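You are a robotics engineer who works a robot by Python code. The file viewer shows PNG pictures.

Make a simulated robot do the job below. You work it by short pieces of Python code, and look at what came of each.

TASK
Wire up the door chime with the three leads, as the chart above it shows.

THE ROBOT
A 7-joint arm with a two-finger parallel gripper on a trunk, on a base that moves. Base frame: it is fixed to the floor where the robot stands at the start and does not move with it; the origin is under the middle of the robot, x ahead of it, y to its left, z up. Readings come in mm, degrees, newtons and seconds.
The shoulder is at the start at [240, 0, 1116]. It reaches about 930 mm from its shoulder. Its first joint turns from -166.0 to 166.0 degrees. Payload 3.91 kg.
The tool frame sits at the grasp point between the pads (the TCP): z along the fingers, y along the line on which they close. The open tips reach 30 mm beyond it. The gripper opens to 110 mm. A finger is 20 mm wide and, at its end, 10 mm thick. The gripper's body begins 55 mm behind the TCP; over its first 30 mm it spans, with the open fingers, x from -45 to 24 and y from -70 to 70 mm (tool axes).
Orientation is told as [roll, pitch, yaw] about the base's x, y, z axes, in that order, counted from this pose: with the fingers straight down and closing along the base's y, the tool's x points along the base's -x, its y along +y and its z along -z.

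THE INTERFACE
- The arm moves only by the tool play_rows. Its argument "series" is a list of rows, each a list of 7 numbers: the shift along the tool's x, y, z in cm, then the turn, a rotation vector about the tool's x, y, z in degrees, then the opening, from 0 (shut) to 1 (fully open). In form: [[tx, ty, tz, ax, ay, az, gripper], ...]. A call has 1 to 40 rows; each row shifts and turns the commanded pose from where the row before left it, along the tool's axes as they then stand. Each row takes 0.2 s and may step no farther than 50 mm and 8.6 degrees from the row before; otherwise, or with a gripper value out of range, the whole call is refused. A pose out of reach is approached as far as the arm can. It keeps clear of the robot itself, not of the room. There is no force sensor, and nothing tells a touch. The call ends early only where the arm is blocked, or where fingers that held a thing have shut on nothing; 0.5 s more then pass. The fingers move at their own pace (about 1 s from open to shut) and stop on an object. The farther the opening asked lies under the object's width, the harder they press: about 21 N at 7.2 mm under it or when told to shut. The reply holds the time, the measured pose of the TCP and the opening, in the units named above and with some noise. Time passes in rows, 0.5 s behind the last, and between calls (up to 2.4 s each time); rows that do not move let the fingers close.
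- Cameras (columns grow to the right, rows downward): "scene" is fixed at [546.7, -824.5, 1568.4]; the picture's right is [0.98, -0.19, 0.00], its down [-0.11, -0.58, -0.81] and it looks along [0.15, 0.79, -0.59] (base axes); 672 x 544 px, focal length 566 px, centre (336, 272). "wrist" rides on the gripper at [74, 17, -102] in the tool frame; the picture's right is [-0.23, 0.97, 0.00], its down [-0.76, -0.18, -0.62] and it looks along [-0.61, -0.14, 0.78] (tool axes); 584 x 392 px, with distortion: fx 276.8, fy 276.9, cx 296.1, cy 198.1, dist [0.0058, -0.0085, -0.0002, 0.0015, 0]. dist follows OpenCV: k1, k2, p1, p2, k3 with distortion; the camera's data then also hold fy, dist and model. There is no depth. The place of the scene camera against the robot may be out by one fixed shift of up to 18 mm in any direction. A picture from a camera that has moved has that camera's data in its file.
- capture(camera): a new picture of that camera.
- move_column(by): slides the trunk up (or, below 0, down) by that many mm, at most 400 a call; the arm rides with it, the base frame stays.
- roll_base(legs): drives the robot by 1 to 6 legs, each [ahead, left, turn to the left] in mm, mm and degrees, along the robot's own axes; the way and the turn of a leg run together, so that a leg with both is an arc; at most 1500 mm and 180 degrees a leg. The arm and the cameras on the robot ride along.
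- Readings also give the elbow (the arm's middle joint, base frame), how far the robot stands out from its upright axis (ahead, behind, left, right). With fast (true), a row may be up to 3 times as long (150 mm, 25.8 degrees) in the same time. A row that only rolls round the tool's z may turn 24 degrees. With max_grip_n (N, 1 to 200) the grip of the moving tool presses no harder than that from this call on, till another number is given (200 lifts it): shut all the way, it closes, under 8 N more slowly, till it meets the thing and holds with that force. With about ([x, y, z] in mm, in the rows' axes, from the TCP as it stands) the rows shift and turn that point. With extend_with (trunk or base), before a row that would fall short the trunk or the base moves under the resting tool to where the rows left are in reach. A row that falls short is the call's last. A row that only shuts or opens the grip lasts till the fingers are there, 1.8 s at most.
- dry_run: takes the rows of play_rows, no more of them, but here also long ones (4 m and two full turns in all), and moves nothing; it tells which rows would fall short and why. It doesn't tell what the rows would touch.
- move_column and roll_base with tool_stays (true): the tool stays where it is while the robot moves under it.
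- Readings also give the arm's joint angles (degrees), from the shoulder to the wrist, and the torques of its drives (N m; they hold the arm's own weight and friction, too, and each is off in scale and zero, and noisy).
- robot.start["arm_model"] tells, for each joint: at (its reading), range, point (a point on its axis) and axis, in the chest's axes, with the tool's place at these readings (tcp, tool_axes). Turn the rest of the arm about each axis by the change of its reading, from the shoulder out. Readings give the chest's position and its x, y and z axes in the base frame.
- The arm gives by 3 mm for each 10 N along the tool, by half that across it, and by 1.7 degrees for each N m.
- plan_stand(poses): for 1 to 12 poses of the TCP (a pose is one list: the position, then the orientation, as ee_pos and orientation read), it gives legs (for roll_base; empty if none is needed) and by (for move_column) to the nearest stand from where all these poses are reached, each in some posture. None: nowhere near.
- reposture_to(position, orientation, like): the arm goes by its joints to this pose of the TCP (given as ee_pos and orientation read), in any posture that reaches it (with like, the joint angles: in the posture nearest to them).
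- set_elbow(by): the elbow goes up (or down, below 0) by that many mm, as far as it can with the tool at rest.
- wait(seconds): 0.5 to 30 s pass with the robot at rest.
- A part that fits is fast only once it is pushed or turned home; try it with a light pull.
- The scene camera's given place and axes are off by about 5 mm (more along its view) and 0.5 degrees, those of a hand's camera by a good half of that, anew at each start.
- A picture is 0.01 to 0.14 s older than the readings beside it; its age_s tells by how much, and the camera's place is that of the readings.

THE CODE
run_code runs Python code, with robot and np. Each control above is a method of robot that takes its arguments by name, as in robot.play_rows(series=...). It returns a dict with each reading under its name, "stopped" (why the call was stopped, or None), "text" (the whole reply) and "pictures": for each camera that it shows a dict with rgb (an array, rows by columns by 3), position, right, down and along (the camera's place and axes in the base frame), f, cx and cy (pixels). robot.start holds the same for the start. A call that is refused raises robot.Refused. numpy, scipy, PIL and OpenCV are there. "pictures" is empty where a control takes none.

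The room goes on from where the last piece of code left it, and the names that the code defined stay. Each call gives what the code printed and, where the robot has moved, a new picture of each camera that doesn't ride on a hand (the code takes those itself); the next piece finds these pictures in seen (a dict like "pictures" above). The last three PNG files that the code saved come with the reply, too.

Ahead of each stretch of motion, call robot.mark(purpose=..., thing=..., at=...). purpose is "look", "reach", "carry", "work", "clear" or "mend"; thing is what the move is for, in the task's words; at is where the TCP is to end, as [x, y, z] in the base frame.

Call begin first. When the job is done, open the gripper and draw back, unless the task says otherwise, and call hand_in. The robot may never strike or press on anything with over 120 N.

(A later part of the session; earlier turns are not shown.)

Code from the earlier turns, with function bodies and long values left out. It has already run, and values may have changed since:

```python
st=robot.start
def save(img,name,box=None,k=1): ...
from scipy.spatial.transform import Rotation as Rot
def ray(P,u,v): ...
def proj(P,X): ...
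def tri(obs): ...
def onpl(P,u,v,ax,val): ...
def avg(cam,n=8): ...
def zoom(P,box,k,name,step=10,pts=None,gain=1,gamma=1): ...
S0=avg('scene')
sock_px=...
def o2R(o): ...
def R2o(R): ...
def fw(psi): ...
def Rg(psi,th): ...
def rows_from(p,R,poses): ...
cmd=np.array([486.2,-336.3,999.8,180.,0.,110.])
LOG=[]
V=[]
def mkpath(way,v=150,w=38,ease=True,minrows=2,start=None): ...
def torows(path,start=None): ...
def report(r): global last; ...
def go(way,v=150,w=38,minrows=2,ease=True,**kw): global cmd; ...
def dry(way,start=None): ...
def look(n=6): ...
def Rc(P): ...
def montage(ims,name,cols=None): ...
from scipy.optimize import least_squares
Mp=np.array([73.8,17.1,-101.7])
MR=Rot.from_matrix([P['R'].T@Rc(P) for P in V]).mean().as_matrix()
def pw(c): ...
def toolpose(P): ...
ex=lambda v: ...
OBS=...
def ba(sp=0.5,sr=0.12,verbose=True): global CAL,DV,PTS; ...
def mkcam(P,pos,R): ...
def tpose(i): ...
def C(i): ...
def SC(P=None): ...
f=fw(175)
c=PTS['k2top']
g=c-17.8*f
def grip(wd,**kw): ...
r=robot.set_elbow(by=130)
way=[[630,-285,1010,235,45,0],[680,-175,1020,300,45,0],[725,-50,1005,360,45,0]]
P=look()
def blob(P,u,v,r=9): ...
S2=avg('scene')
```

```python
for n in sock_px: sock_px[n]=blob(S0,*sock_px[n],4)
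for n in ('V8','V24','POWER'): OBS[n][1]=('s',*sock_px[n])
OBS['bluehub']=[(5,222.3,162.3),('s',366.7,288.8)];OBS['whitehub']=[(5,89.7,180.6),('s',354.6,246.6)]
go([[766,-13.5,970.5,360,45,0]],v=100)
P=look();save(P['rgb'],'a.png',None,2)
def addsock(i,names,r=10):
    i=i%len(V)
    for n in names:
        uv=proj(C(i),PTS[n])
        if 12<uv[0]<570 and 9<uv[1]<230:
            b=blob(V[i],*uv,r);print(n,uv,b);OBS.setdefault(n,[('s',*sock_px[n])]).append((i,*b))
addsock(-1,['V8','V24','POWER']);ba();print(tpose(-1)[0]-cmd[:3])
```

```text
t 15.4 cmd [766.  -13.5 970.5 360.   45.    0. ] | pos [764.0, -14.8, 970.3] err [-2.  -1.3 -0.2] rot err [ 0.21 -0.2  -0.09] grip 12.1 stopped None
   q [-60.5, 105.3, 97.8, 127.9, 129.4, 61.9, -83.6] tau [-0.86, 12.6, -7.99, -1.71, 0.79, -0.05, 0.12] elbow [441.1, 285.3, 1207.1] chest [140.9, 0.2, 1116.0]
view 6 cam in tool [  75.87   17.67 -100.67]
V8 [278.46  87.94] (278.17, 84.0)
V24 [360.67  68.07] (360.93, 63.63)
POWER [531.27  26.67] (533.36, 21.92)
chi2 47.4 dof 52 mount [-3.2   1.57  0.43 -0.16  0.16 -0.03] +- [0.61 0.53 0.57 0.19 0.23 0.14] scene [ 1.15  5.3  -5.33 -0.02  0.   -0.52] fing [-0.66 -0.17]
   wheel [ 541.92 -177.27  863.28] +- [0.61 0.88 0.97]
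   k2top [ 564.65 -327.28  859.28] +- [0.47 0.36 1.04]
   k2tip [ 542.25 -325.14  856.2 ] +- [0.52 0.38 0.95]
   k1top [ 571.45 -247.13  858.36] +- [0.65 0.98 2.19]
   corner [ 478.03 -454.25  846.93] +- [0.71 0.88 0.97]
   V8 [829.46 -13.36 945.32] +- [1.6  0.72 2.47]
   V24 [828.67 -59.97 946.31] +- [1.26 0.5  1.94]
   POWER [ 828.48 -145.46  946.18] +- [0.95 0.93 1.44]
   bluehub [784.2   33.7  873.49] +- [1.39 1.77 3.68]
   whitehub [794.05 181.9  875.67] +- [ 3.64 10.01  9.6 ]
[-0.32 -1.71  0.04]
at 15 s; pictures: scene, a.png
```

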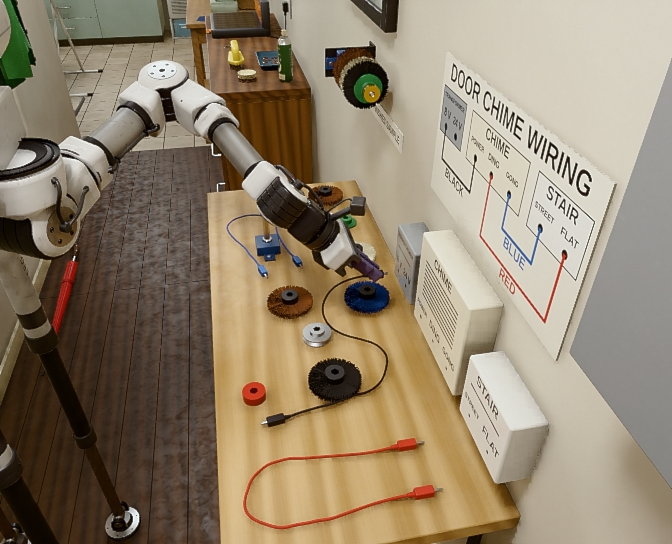

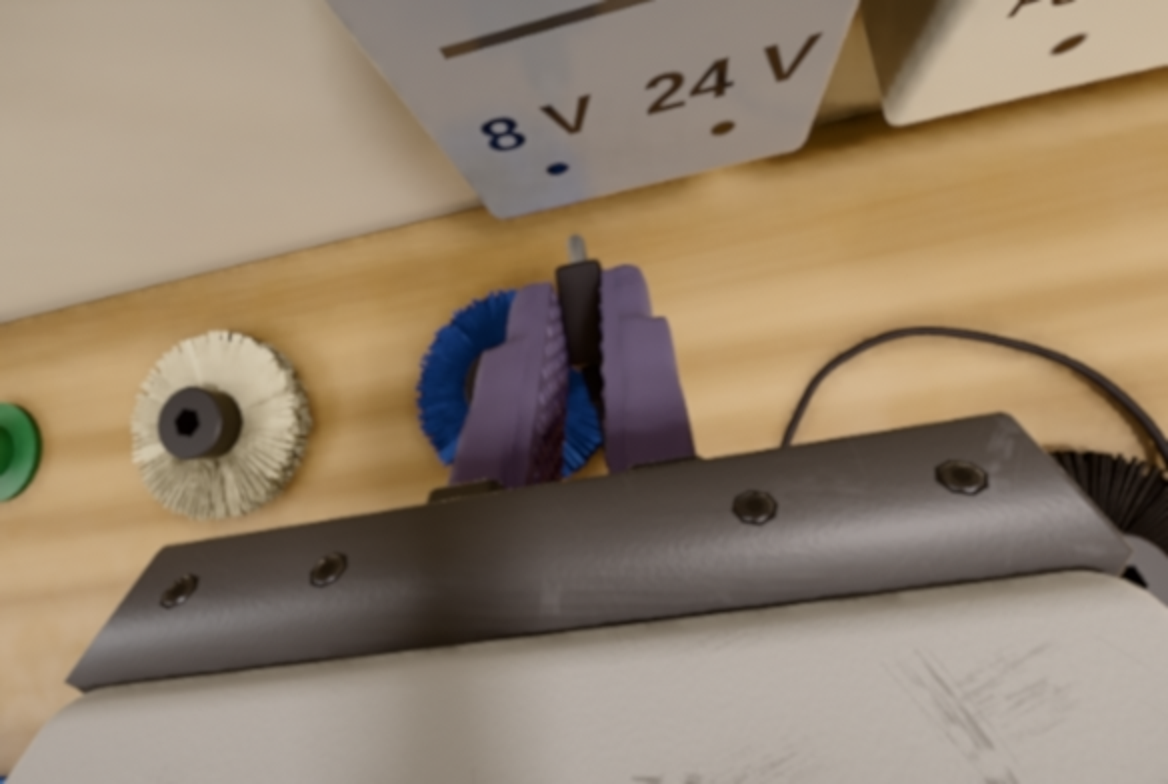

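```python
S3=avg('scene',12);V[6]['scene']=S3;V[5]['scene']=S2
def hand(i,fw_,lf,dn):  # point given in level hand frame -> base
    p,R=tpose(i);return p+R@Rg(0,45).T@np.array([fw_,lf,-dn])
def inhand(i,X):
    p,R=tpose(i);return Rg(0,45)@R.T@(X-p)
print('k2 top',inhand(3,PTS['k2top']),'tip',inhand(3,PTS['k2tip']))
def HC():  # wrist camera in the level hand frame
    R=Rg(0,45);return mkcam(V[-1],R@(Mp+CAL[:3]),R@ex(CAL[3:6])@MR)
for dn in (22.3,24.5): print(dn,onpl(HC(),287.2,116,2,-dn),onpl(HC(),288.6,130,2,-dn),onpl(HC(),288.3,130.5,2,-dn+6),onpl(HC(),277.5,135,2,-dn+6),onpl(HC(),283,180,2,-dn+6))
print('socket in hand',inhand(6,PTS['V8']))
def plugpts(i,fr=31.7,dn=24.3): return [hand(i,fr,a,dn+b) for a in(-6,6) for b in(-6,6)]+[hand(i,fr+10,0,dn),hand(i,fr-38,0,dn)]
montage([zoom(S3,(355,255,405,290),20,None,5,proj(SC(),plugpts(6)+[PTS['V8']])),zoom(S2,(335,255,385,290),20,None,5,proj(SC(),plugpts(5)))],'a.png',1)
zoom(S3,(215,195,315,290),10,'b.png')
for i in range(len(V)):
    p,R=toolpose(V[i]);print(i,p-V[i]['cmd'][:3],tpose(i)[0]-V[i]['cmd'][:3],V[i]['ee']-V[i]['cmd'][:3],Rot.from_matrix(R@Rg(*V[i]['cmd'][3:5]).T).as_rotvec(degrees=True))
```

```text
k2 top [ 19.17  -0.27 -18.67] tip [ 41.66  -0.44 -21.79]
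22.3 [ 42.49  -0.69 -22.3 ] [ 34.5   -0.18 -22.3 ] [ 31.93  -0.75 -16.3 ] [ 30.8    5.28 -16.3 ] [  6.64   6.19 -16.3 ]
24.5 [ 43.47  -0.42 -24.5 ] [ 35.36   0.1  -24.5 ] [ 32.78  -0.47 -18.5 ] [ 31.64   5.66 -18.5 ] [  7.09   6.59 -18.5 ]
socket in hand [ 63.7    1.78 -25.44]
0 [-0.43  0.43 -0.33] [-0.62  0.31 -0.19] [0.4 0.2 0.5] [-0.03  0.03  0.07]
1 [ 0.17 -0.51 -0.73] [ 0.11 -0.66 -1.42] [-2.4 -1.4 -0.8] [ 0.19  0.05 -0.04]
2 [-0.31 -0.58 -0.4 ] [ 0.04 -0.6   0.09] [-2.11  1.52 -0.4 ] [ 0.23  0.16 -0.01]
3 [ 1.24 -0.89  0.82] [ 1.19 -0.62  0.9 ] [-0.97 -0.46  1.  ] [ 0.09  0.11 -0.01]
4 [ 1.01 -0.14  1.91] [ 1.01 -0.14  1.91] [-0.77 -0.66  1.  ] [0.07 0.08 0.03]
5 [-1.11 -0.32 -1.4 ] [-0.61 -0.58 -0.9 ] [-1.9 -0.8 -0.6] [ 0.13 -0.17  0.02]
6 [ 0.24 -1.99  0.53] [-0.32 -1.71  0.04] [-2.  -1.3 -0.2] [ 0.14 -0.24 -0.  ]
at 15 s; pictures: a.png, b.png
```

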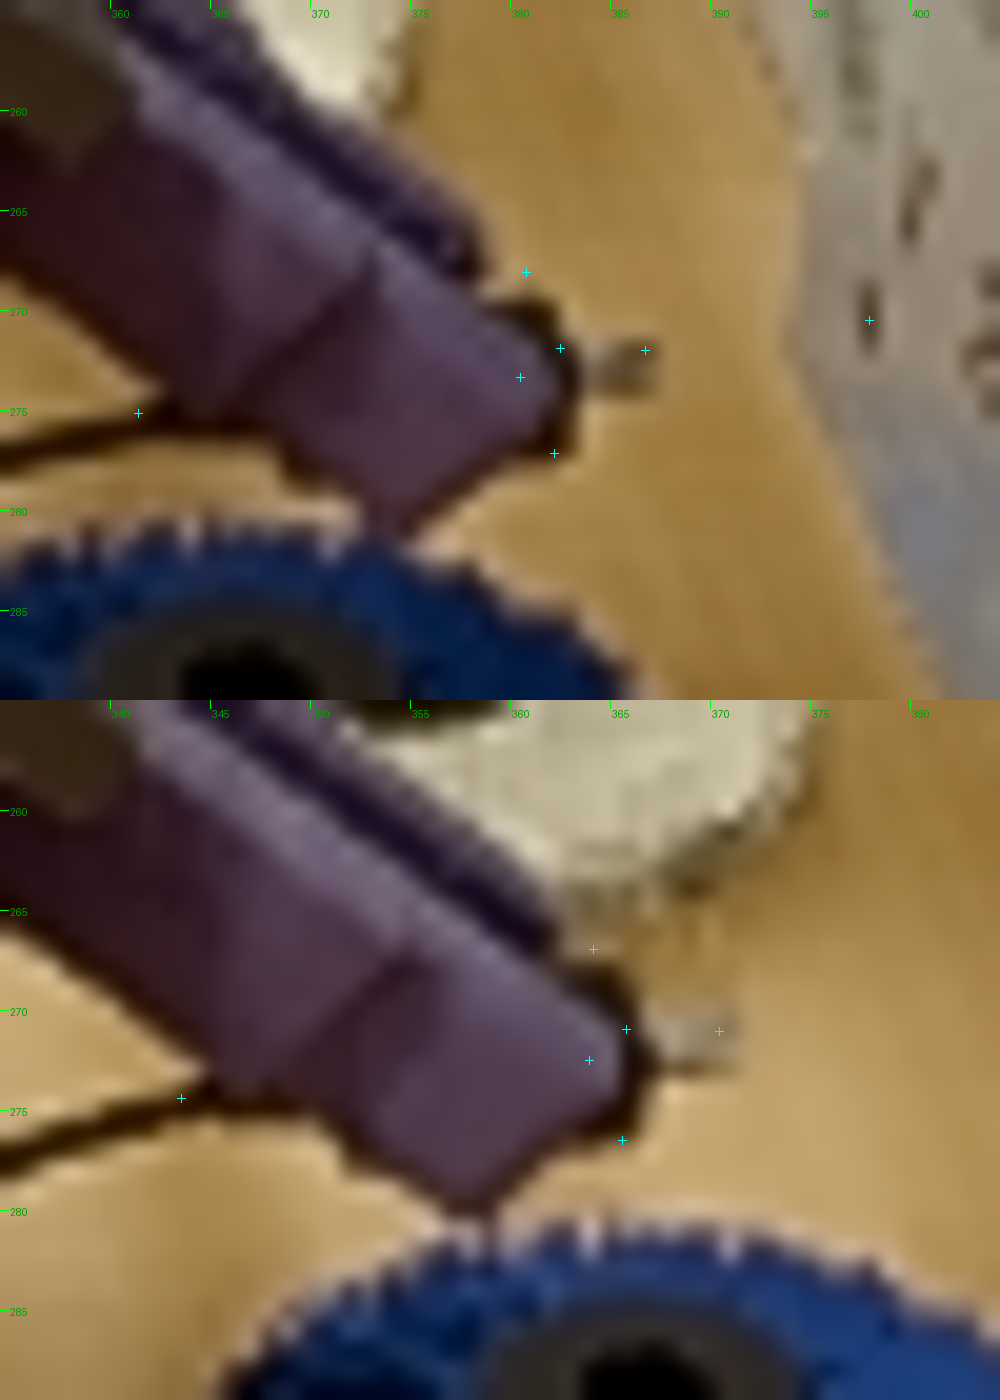

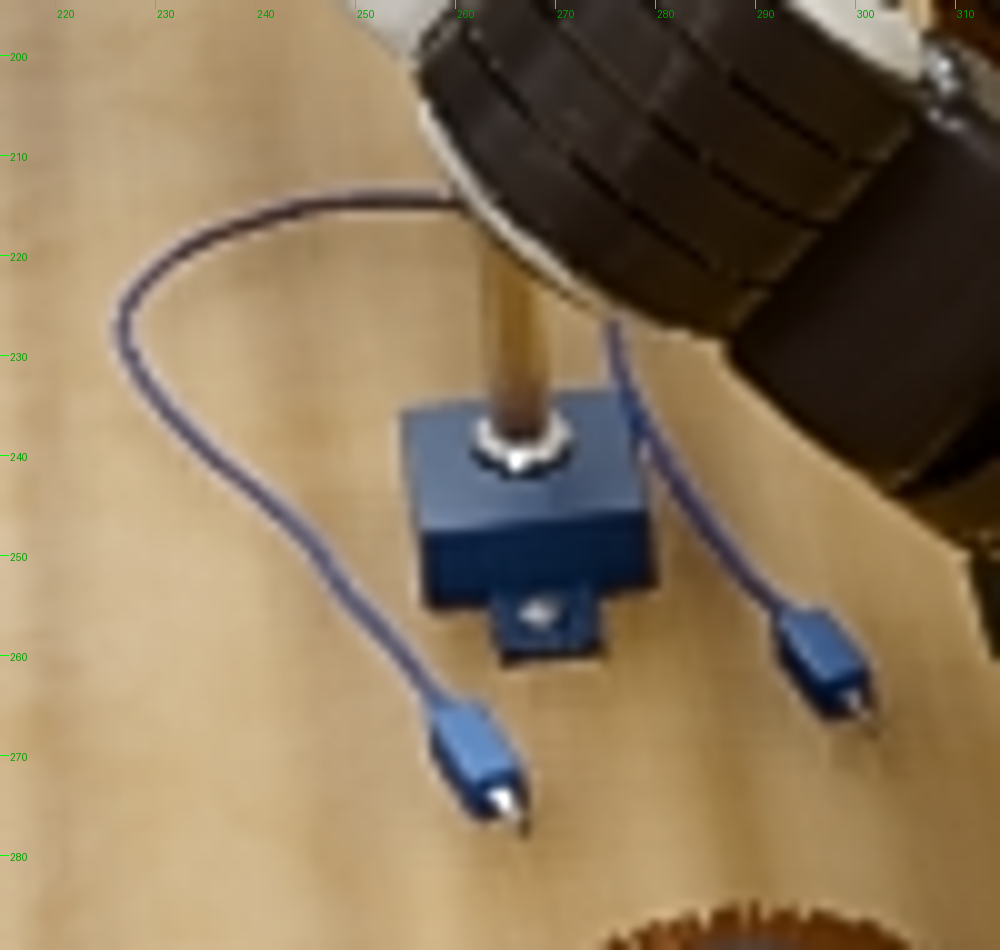

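```python
go([cmd+[16.5,2.1,0,0,0,0]],v=50)
def check(name,dn=24.5,tag='a.png'):
    P=look();P['scene']=avg('scene',12);u,v=map(int,sock_px[name])
    montage([zoom(P,(262,85,318,150),13,None,5),zoom(P['scene'],(u-26,v-16,u+10,v+22),22,None,5)],tag);print(toolpose(P)[0]-cmd[:3]);return P
P=check('V8')
```

```text
t 16.6 cmd [782.5 -11.4 970.5 360.   45.    0. ] | pos [781.4, -14.3, 968.8] err [-1.1 -2.9 -1.7] rot err [ 0.21 -0.2  -0.09] grip 12.0 stopped None
   q [-59.4, 104.9, 98.1, 124.8, 128.8, 60.8, -81.7] tau [0.14, 12.95, -8.36, -1.91, 0.84, -0.02, 0.12] elbow [449.0, 279.6, 1204.8] chest [140.9, 0.2, 1116.0]
view 7 cam in tool [  76.16   16.56 -103.35]
[-0.68 -2.34  1.13]
at 17 s; pictures: scene, a.png
```

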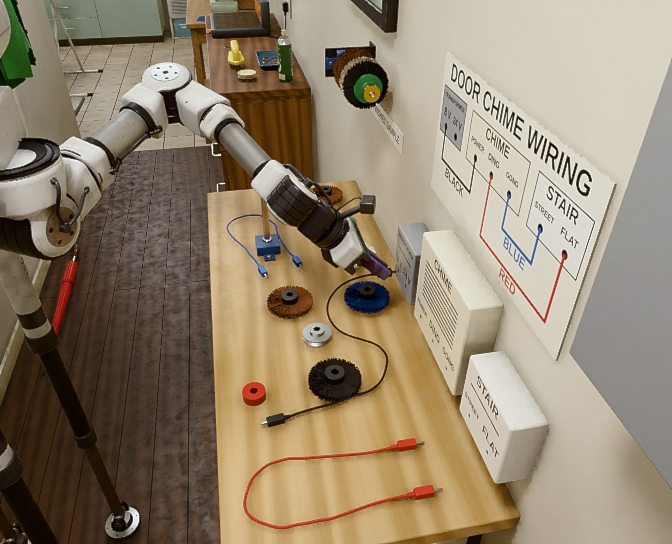

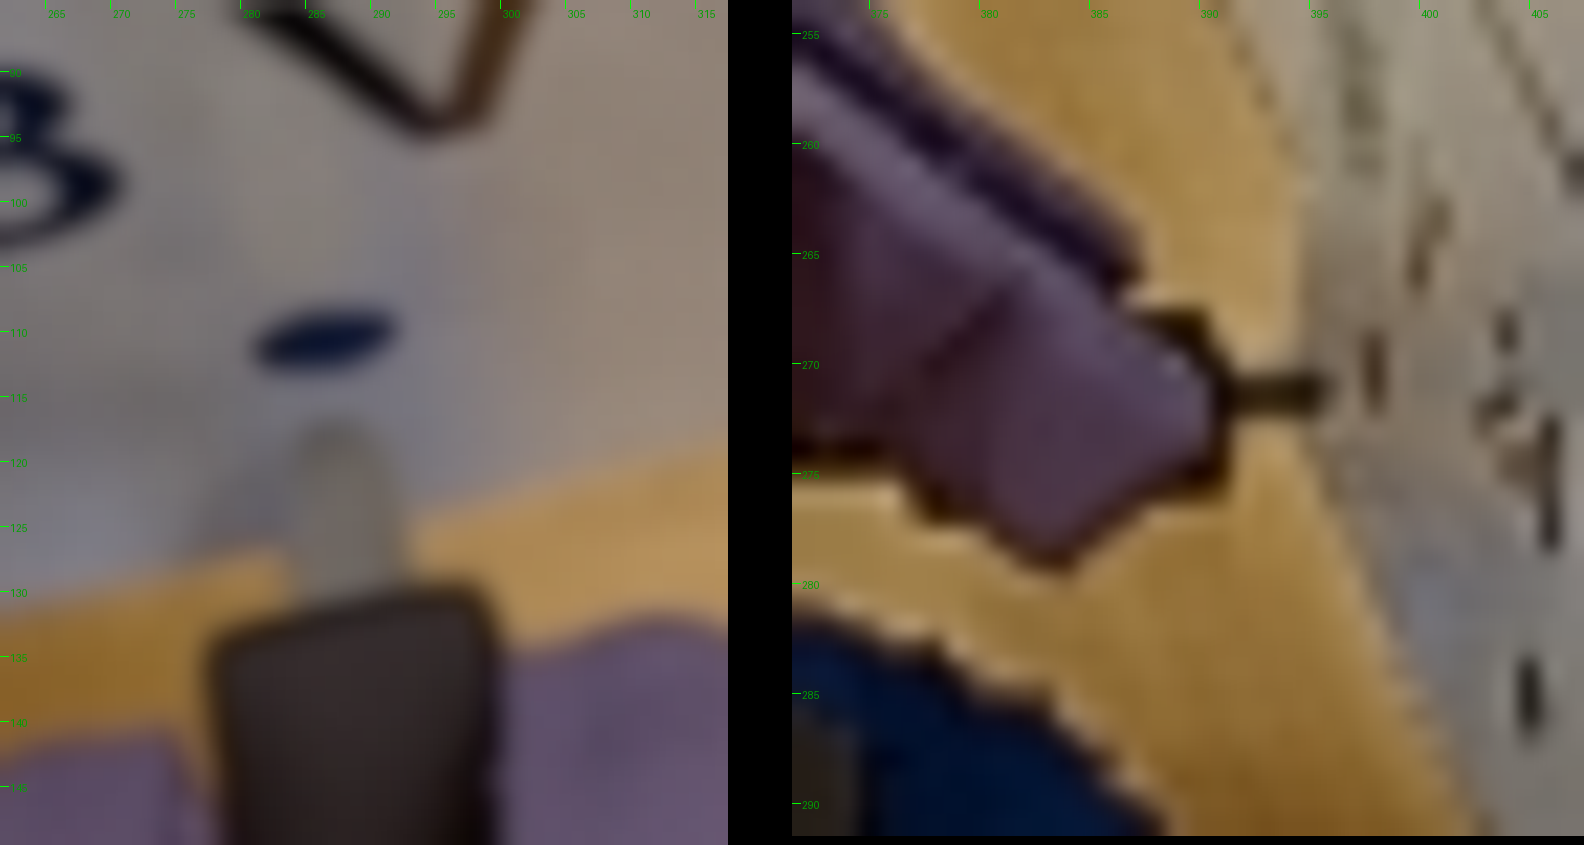

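```python
robot.mark(purpose='work',thing='black plug into the 8 V socket',at=[797,-11.4,971.3])
go([cmd+[1.5,0,0.8,0,0,0],cmd+[7,0,0.8,0,0,0]],v=12)
P=check('V8')
for i in (6,7,8):
    uv=proj(C(i),PTS['V24']);b=blob(V[i],*uv,10);print(i,b,onpl(HC(),*b,2,-24.5+(0.8 if i<8 else 0)),V[i]['cmd'][:3])
```

```text
t 18.2 cmd [789.5 -11.4 971.3 360.   45.    0. ] | pos [786.3, -14.0, 972.0] err [-3.2 -2.6  0.7] rot err [ 0.28 -0.1  -0.22] grip 12.0 stopped None
   q [-58.9, 104.8, 98.0, 123.7, 128.2, 60.3, -80.8] tau [-1.93, 13.16, -7.36, -4.11, 1.02, 0.4, 0.06] elbow [451.5, 278.2, 1201.3] chest [140.5, 0.1, 1116.1]
view 8 cam in tool [  73.68   15.87 -101.42]
[-2.93 -1.59  0.42]
6 (360.93, 63.63) [ 62.67 -44.74 -23.7 ] [766.  -13.5 970.5]
7 (371.0, 91.06) [ 46.2  -46.92 -23.7 ] [782.5 -11.4 970.5]
8 (371.46, 102.7) [ 40.17 -46.08 -24.5 ] [789.5 -11.4 971.3]
at 18 s; pictures: scene, a.png
```

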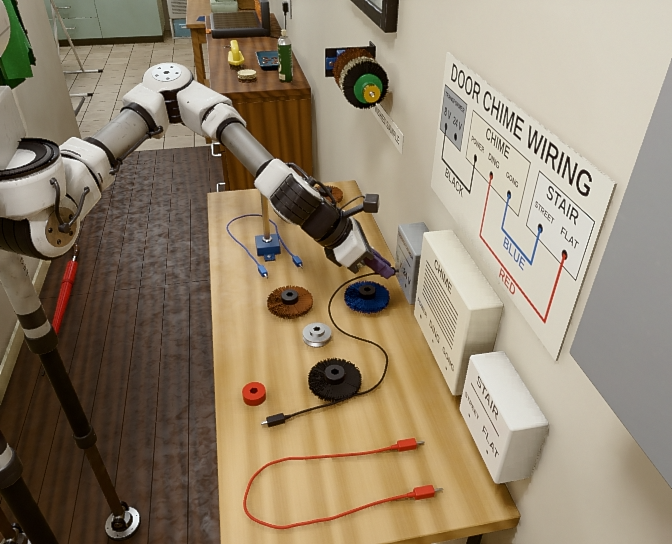

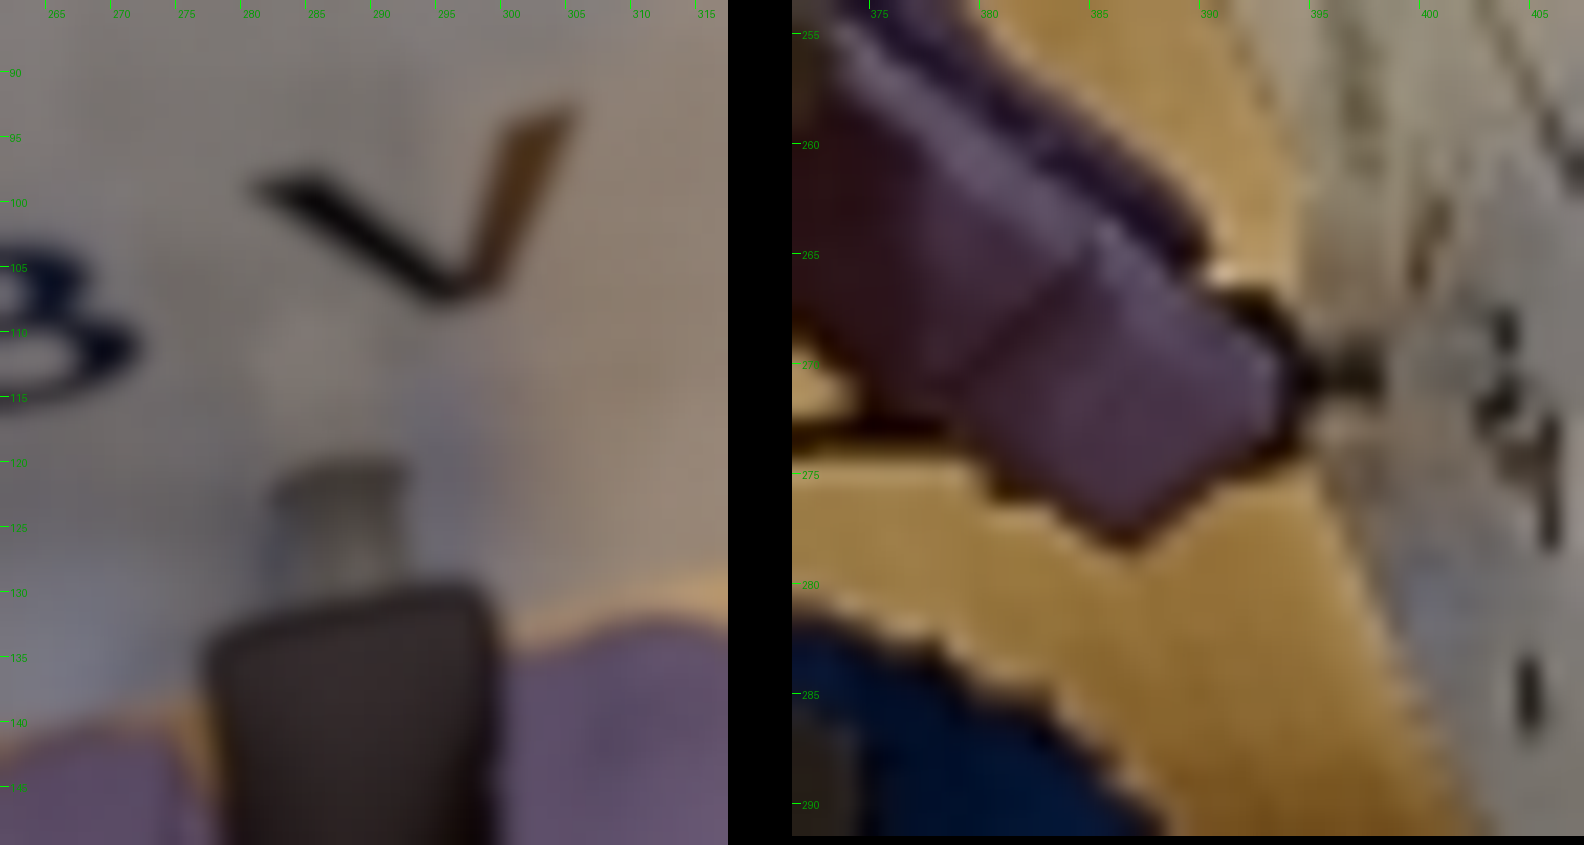

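```python
go([cmd+[9.5,0.3,0,0,0,0]],v=12)
P=check('V8')
def ref(name,i=-1):
    uv=proj(C(i),PTS[name]);b=blob(V[i],*uv,10);X=onpl(HC(),*b,2,-24.5);print(name,b,'in hand',X,'+cmd',X+V[i]['cmd'][:3]);return X
ref('V24')
```

```text
t 19.5 cmd [799.  -11.1 971.3 360.   45.    0. ] | pos [794.2, -13.9, 971.9] err [-4.8 -2.8  0.6] rot err [-0.14  0.4  -0.34] grip 12.0 stopped None
   q [-58.3, 104.7, 98.0, 122.0, 126.9, 59.7, -79.5] tau [-2.67, 14.29, -7.93, -6.3, 2.11, 0.56, -0.01] elbow [455.4, 281.0, 1199.4] chest [139.4, -1.0, 1115.8]
view 9 cam in tool [  73.51   16.32 -101.61]
[-5.12 -2.06  0.29]
V24 (373.54, 115.26) in hand [ 33.14 -45.81 -24.5 ] +cmd [832.14 -56.91 946.8 ]
at 20 s; pictures: scene, a.png
```

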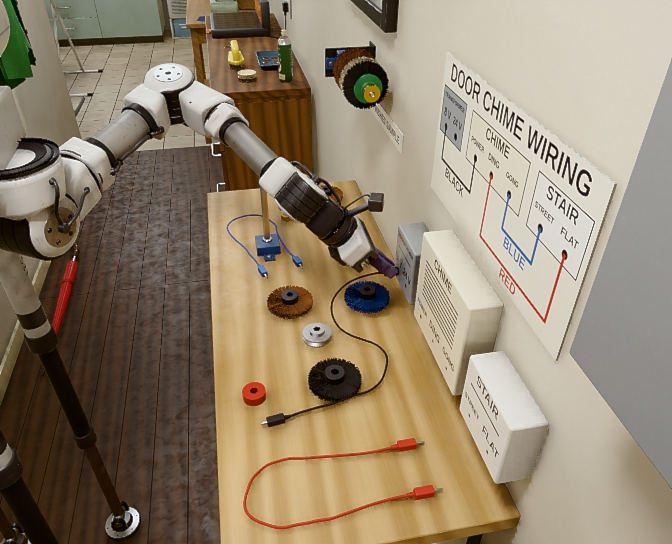

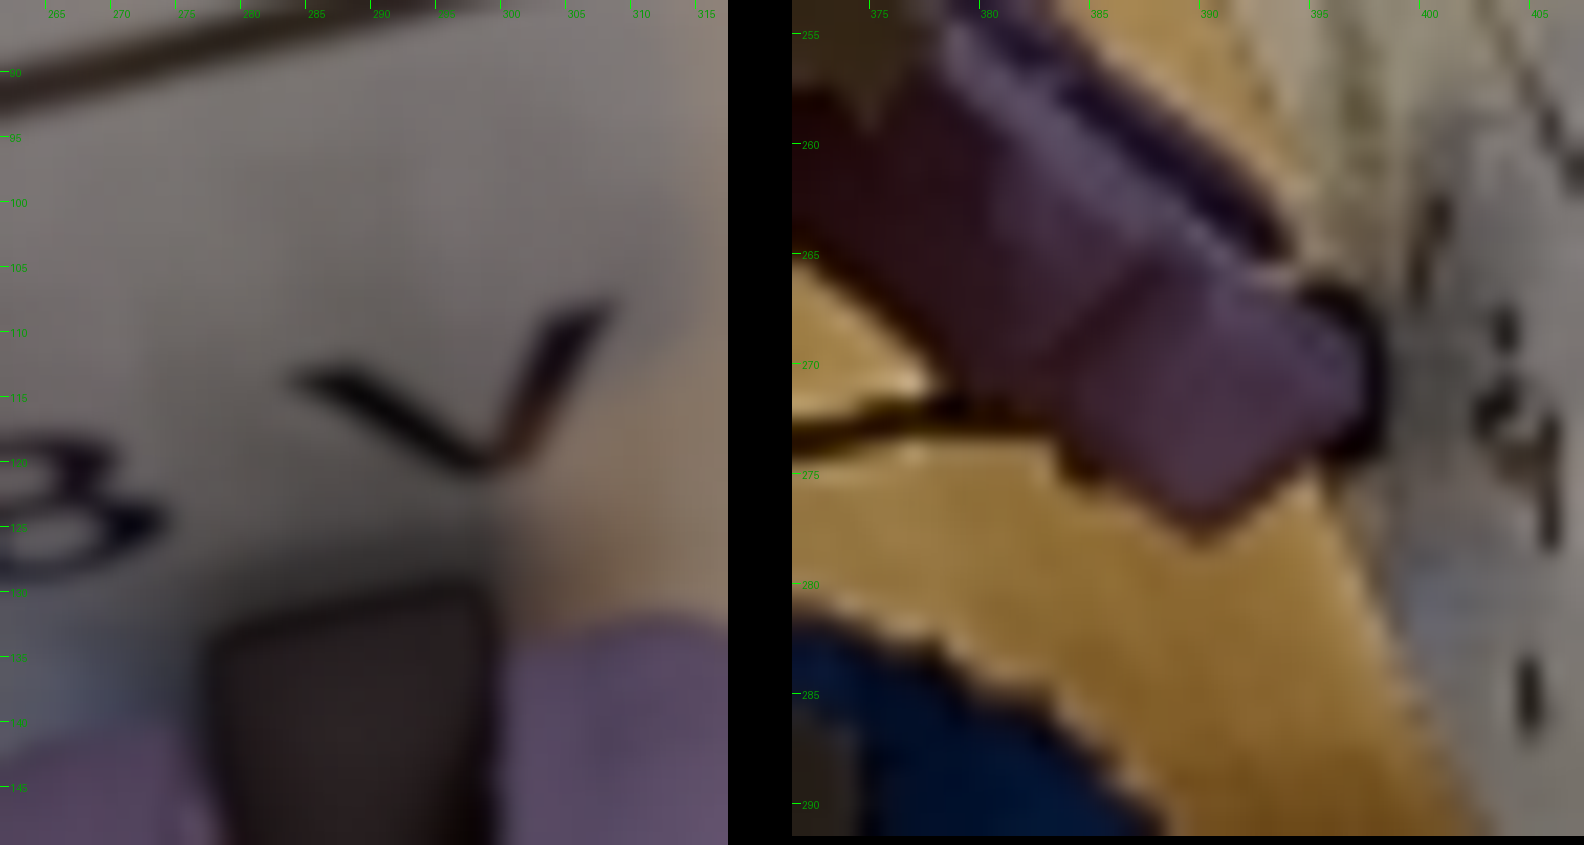

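```python
AM=st['arm_model']
def fk(q):
    R=np.eye(3);t=np.zeros(3);pts=[];axs=[]
    for a0,p,ax,qq in zip(AM['at'],AM['point'],AM['axis'],q):
        p=R@np.array(p)+t;ax=R@np.array(ax);ax/=np.linalg.norm(ax);pts.append(p);axs.append(ax)
        Q=ex(ax*(qq-a0));R=Q@R;t=Q@(t-p)+p
    return R@np.array(AM['tcp'])+t,R@np.array(AM['tool_axes']).T,np.array(pts),np.array(axs)
def force(r,r0):
    p,R,pts,axs=fk(r['joint angles']);p=p+R@np.array([5,0,40.])
    J=np.cross(axs,(p-pts)/1000);wt=1/np.array([1,1,1,.7,.25,.25,.1])
    return -np.linalg.lstsq(J*wt[:,None],(np.array(r['joint torques'])-r0['joint torques'])*wt,rcond=None)[0]
free=LOG[-3][1];print(force(LOG[-2][1],free),force(last,free))
go([cmd+[2,0,0,0,0,0]],v=12);print('F',force(last,free));look();ref('V24')
go([cmd+[-6.8,0,0,0,0,0]],v=15);print('F',force(last,free));look();ref('V24')
montage([zoom(V[i],(268,100,312,150),12,None,5,gain=1.5) for i in (-3,-2,-1)],'a.png')
```

```text
[-4.05 -2.38  2.47] [-9.06 -3.8   1.12]
t 20.2 cmd [801.  -11.1 971.3 360.   45.    0. ] | pos [794.4, -14.1, 972.0] err [-6.6 -3.   0.7] rot err [ 0.   0.6 -0.1] grip 12.0 stopped None
   q [-58.1, 104.7, 98.0, 121.8, 126.7, 60.0, -79.6] tau [-1.84, 14.41, -8.75, -8.39, 2.67, -0.09, 0.1] elbow [454.5, 276.3, 1202.9] chest [139.1, -0.9, 1115.8]
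F [-16.38  -2.     3.09]
view 10 cam in tool [  74.39   16.53 -103.37]
V24 (373.72, 115.74) in hand [ 32.86 -45.85 -24.5 ] +cmd [833.86 -56.95 946.8 ]
t 21.4 cmd [794.2 -11.1 971.3 360.   45.    0. ] | pos [794.2, -14.1, 971.6] err [ 0.  -3.   0.3] rot err [-0.07  0.   -0.37] grip 12.0 stopped None
   q [-58.4, 104.5, 97.9, 122.3, 127.6, 59.9, -80.0] tau [-3.59, 13.81, -7.25, -3.59, 0.71, 0.91, -0.06] elbow [451.7, 278.0, 1199.9] chest [140.6, -0.5, 1114.6]
F [ 0.49 -4.6   0.4 ]
view 11 cam in tool [  73.88   16.18 -102.44]
V24 (373.61, 115.63) in hand [ 32.93 -45.81 -24.5 ] +cmd [827.13 -56.91 946.8 ]
at 21 s; pictures: scene, a.png
```

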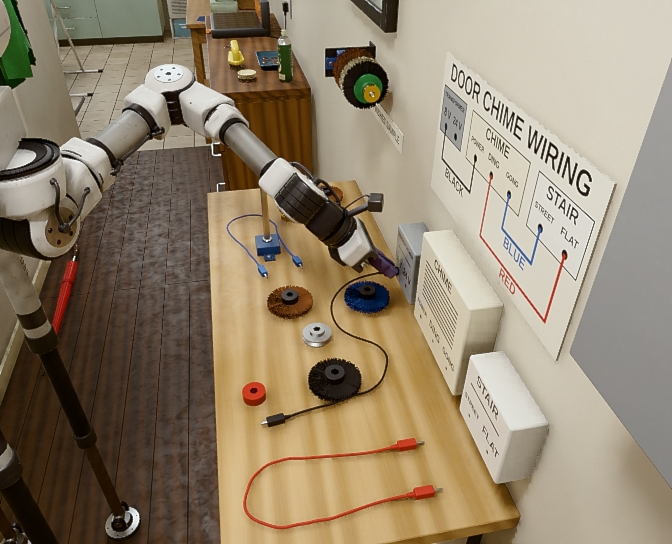

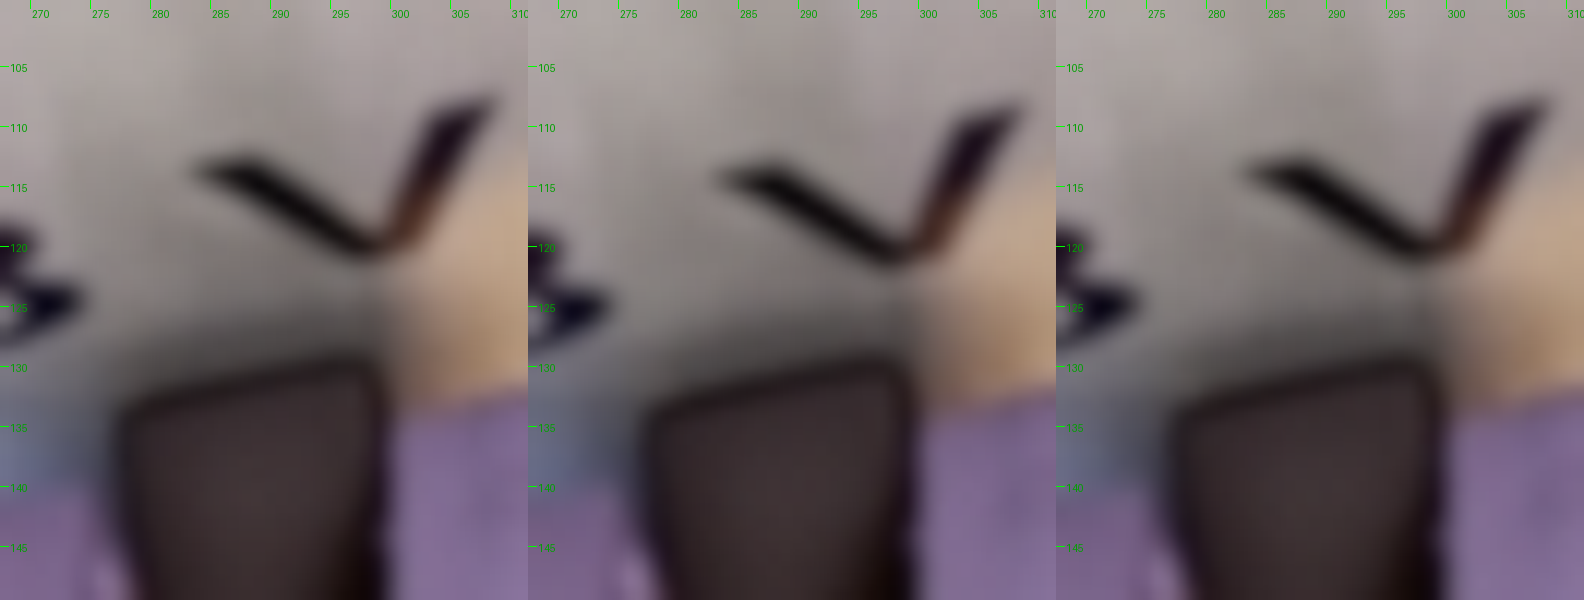

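```python
ZA=853.5
def plug_from(P,tip,rear,z=ZA):
    a,b=onpl(P,*tip,2,z),onpl(P,*rear,2,z);d=a-b;h=np.degrees(np.arctan2(d[1],d[0]))%360
    print('tip',a,'rear',b,'len',np.linalg.norm(d),'heading',h);return (a+b)/2+18.2*fw(h),h
tip,h=plug_from(SC(),(260.3,423),(283.7,417.4))
g=tip-43*fw(h);print(g)
robot.mark(purpose='clear',thing='black plug in the 8 V socket',at=[765,-15,1015])
grip(24)
go([[772,-12,1005,360,45,28]],ease=False)
P=look();save(P['rgb'],'b.png',None,2)
robot.mark(purpose='reach',thing='black lead, second plug',at=[float(g[0]),float(g[1]),878.])
pre=g-8*fw(h)
way=[[730,-70,1030,335,45,30],[650,-190,1010,255,45,30],[pre[0]+8,pre[1],955,h+4,45,30],[pre[0],pre[1],905,h,45,30]]
dry(way);go(way)
P=look();zoom(P,(220,90,380,230),7,'a.png',10,proj(C(-1),[tip,tip-36.4*fw(h)]));print(toolpose(P)[0]-cmd[:3])
```

```text
tip [ 546.56 -237.46  853.5 ] rear [ 583.57 -233.89  853.5 ] len 37.187452015734124 heading 185.4975890199564
[ 589.75 -233.3   853.5 ]
t 22.3 cmd [794.2 -11.1 971.3 360.   45.   24. ] | pos [793.8, -10.9, 970.5] err [-0.4  0.2 -0.8] rot err [-0.07 -0.1  -0.17] grip 23.9 stopped None
   q [-58.7, 104.3, 98.0, 122.3, 127.8, 59.7, -79.8] tau [0.34, 13.85, -8.6, -2.2, 0.72, 0.09, 0.01] elbow [453.8, 282.4, 1201.0] chest [140.6, -0.2, 1114.5]
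t 23.2 cmd [ 772.  -12. 1005.  360.   45.   28.] | pos [771.8, -13.5, 1004.3] err [-0.2 -1.5 -0.7] rot err [-0.07 -0.1  -0.17] grip 27.8 stopped None
   q [-61.6, 108.2, 93.6, 126.4, 123.0, 61.0, -80.0] tau [-0.37, 12.9, -8.05, -3.09, 0.7, -0.06, 0.14] elbow [432.3, 285.2, 1227.8] chest [140.6, -0.2, 1115.1]
view 12 cam in tool [  72.82   16.52 -102.99]
every row is in reach
t 29.0 cmd [ 597.71 -232.53  905.    185.5    45.     30.  ] | pos [597.5, -234.6, 905.0] err [-0.21 -2.07 -0.  ] rot err [-0.23  0.18 -0.19] grip 30.9 stopped None
   q [-22.5, 81.4, 91.3, 91.8, 54.6, 100.0, 101.7] tau [-0.15, 16.16, -8.36, 0.31, -0.76, 0.24, 0.07] elbow [581.0, 107.2, 1059.7] chest [138.9, 0.5, 1115.9]
view 13 cam in tool [  74.26   17.59 -103.  ]
[ 0.41 -1.14  1.17]
at 29 s; pictures: scene, b.png, a.png
```

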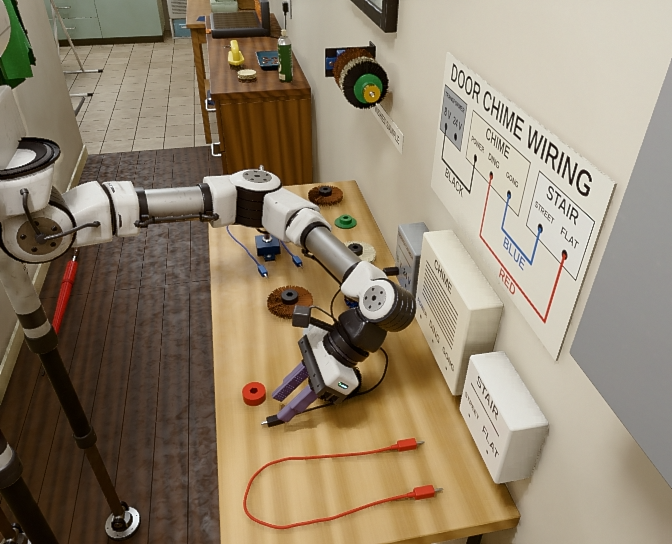

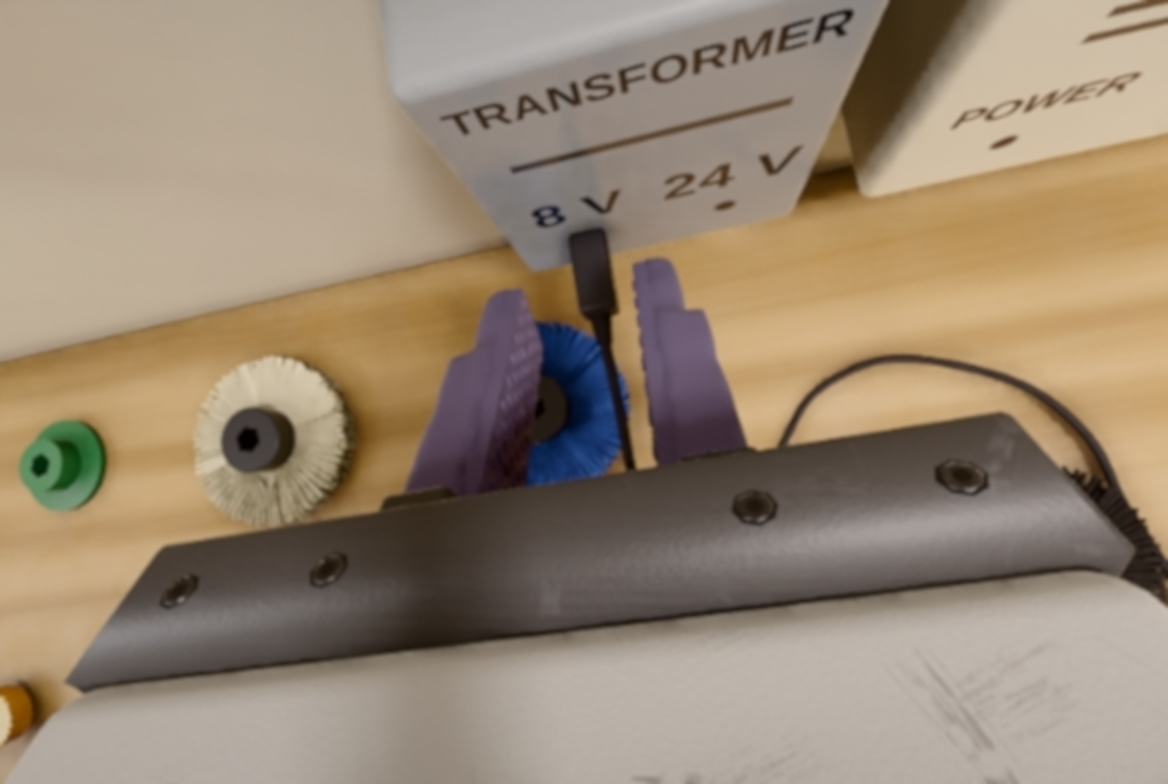

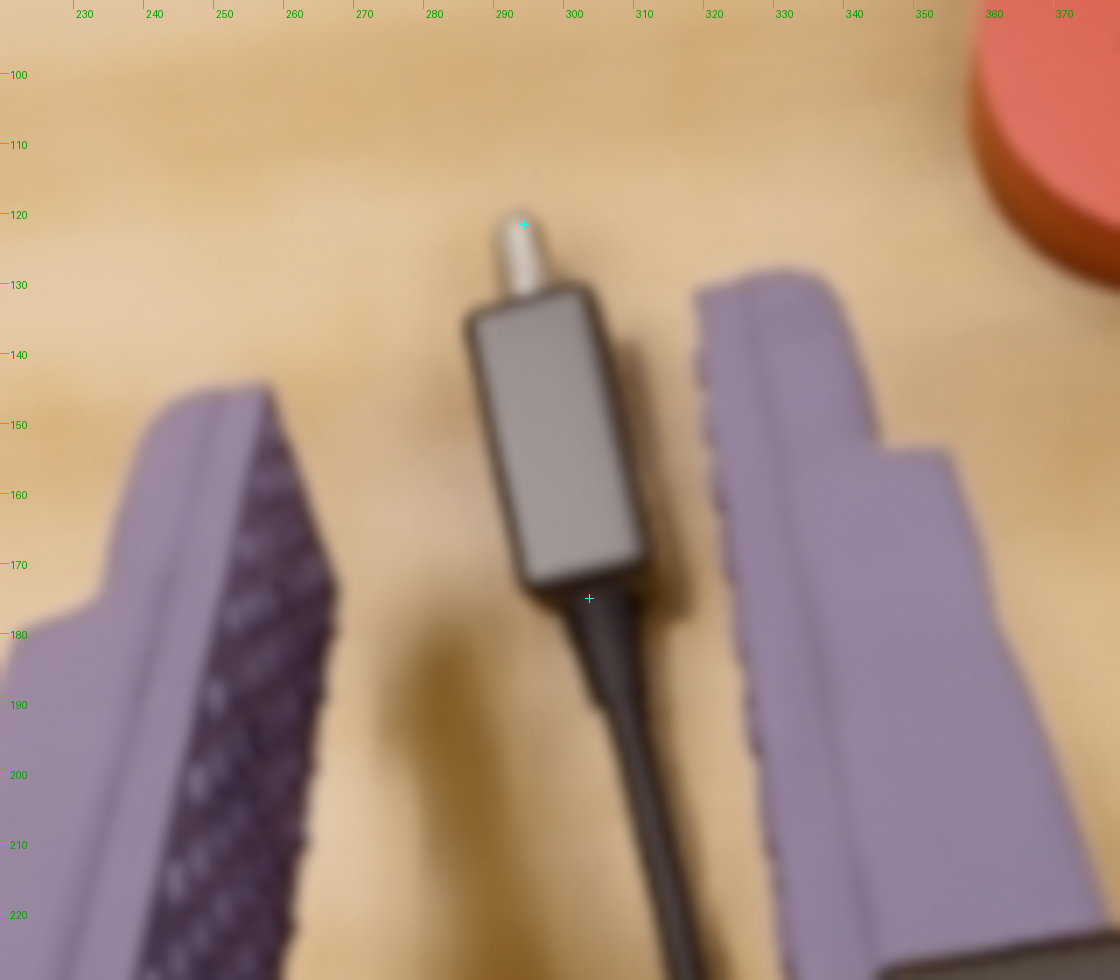

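```python
ZG=878.6
def grasp_from(corners,ztop=859.5,cf=19.8):
    # corners of the top face: front-left, front-right, rear-right, rear-left; hand taken at the commanded pose
    R=Rg(cmd[3],cmd[4]);Pc=mkcam(V[-1],cmd[:3]+R@(Mp+CAL[:3]),R@ex(CAL[3:6])@MR)
    cs=np.array([onpl(Pc,u,v,2,ztop) for u,v in corners]);a=(cs[0]+cs[1]-cs[2]-cs[3])/2
    h=np.degrees(np.arctan2(a[1],a[0]));h=cmd[3]+(h-cmd[3]+180)%360-180;c=cs.mean(0);g=c-cf*fw(h)
    print('len',np.linalg.norm(a),'wid',np.linalg.norm(cs[0]-cs[1]),np.linalg.norm(cs[2]-cs[3]),'heading',h,'centre',c,'grasp',g);return g,h
g,h=grasp_from([(285.5,134),(303.5,129.3),(312.5,171),(294,175)])
go([[g[0],g[1],ZG,h,45,20]],v=60);print('F',force(last,LOG[-2][1]))
grip(0);P=look()
montage([zoom(V[4],(245,100,335,210),8,None),zoom(V[-1],(245,100,335,210),8,None)],'a.png')
def ik(c,q0,j3,chest):
    def r(q):
        p,R,_,_=fk(q);return np.r_[p+chest-c[:3],Rot.from_matrix(R@Rg(c[3],c[4]).T).as_rotvec()*300,(q[2]-j3)*1.0]
    return least_squares(r,q0).x
POST=np.array([603,258.])
def clearance(way,j3=91,start=None,q=None,every=2):
    q=np.array(last['joint angles']) if q is None else q;ch=np.array(last['chest position'])
    for c in mkpath(way,start=start)[::every]:
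        q=ik(c,q,j3,ch);p,R,pts,_=fk(q);pts=pts+ch
        L=np.vstack([np.linspace(pts[1],pts[3],20),np.linspace(pts[3],pts[5],20),np.linspace(pts[5],p+ch,20)])
        d=np.hypot(np.linalg.norm(L[:,:2]-POST,axis=1),np.clip(L[:,2]-1055,0,None)).min()
        print(np.round(c[:5]),'q',np.round(q),'elbow',np.round(pts[3]),'post',round(d))
    return q
wayK=[[600,-250,960,195,45,0],[630,-270,1010,245,45,0],[680,-220,1015,310,45,0],[730,-160,995,355,45,0],[762,-145,971.3,360,45,0]]
clearance(wayK)
```

```text
len 27.17645200320308 wid 11.751827448184008 11.727684114355776 heading 187.71747848830336 centre [ 569.64 -234.01  859.5 ] grasp [ 589.26 -231.35  859.5 ]
t 30.4 cmd [ 589.26 -231.35  878.6   187.72   45.     20.  ] | pos [589.2, -231.8, 879.0] err [-0.06 -0.45  0.4 ] rot err [-0.24  0.17 -0.3 ] grip 20.2 stopped None
   q [-24.1, 79.2, 93.2, 93.3, 56.8, 97.2, 101.0] tau [-0.25, 15.81, -8.63, 0.43, -0.78, 0.26, 0.07] elbow [576.0, 109.6, 1046.3] chest [138.9, 0.5, 1115.9]
F [ 0.19 -0.   -0.04]
t 31.2 cmd [ 589.26 -231.35  878.6   187.72   45.      0.  ] | pos [589.2, -231.8, 879.1] err [-0.06 -0.45  0.5 ] rot err [-0.24  0.17 -0.3 ] grip 12.0 stopped None
   q [-24.1, 79.2, 93.2, 93.3, 56.8, 97.2, 101.0] tau [-0.34, 16.05, -7.89, 0.81, -0.76, 0.18, 0.09] elbow [576.0, 109.6, 1046.3] chest [138.9, 0.5, 1115.9]
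view 14 cam in tool [  73.34   17.25 -101.65]
[ 590. -233.  888.  188.   45.] q [-24.  78.  91.  93.  57.  99.  99.] elbow [ 575.  112. 1042.] post 149
[ 595. -244.  935.  191.   45.] q [-23.  86.  91.  94.  50.  96.  97.] elbow [ 582.  111. 1088.] post 152
[ 607. -257.  979.  203.   45.] q [-26.  92.  91.  95.  43.  88.  89.] elbow [ 579.  124. 1130.] post 155
[ 615. -264.  996.  218.   45.] q [-30.  95.  91.  99.  41.  77.  79.] elbow [ 567.  149. 1149.] post 149
[ 623. -269. 1006.  233.   45.] q [-34.  98.  91. 104.  42.  65.  68.] elbow [ 553.  172. 1165.] post 148
[ 632. -270. 1010.  248.   45.] q [-38. 100.  91. 110.  46.  54.  54.] elbow [ 539.  193. 1177.] post 152
[ 642. -265. 1012.  262.   45.] q [-42. 102.  91. 116.  55.  45.  36.] elbow [ 523.  212. 1189.] post 162
[ 653. -253. 1014.  277.   45.] q [-46. 104.  91. 122.  69.  38.  13.] elbow [ 508.  226. 1203.] post 177
[ 664. -239. 1015.  292.   45.] q [-48. 106.  91. 126.  88.  35. -15.] elbow [ 496.  234. 1217.] post 192
[ 677. -223. 1015.  307.   45.] q [-49. 108.  91. 130. 105.  39. -42.] elbow [ 491.  234. 1229.] post 204
[ 689. -208. 1014.  321.   45.] q [-47. 109.  91. 132. 117.  49. -64.] elbow [ 495.  227. 1233.] post 208
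[ 701. -190. 1009.  336.   45.] q [-45. 107.  91. 132. 123.  62. -79.] elbow [ 507.  218. 1223.] post 198
[ 721. -168. 1000.  351.   45.] q [-42. 103.  91. 130. 126.  75. -88.] elbow [ 524.  209. 1194.] post 167
[ 755. -148.  977.  359.   45.] q [-41.  94.  91. 124. 132.  83. -87.] elbow [ 535.  207. 1139.] post 119
at 31 s; pictures: scene, a.png
```

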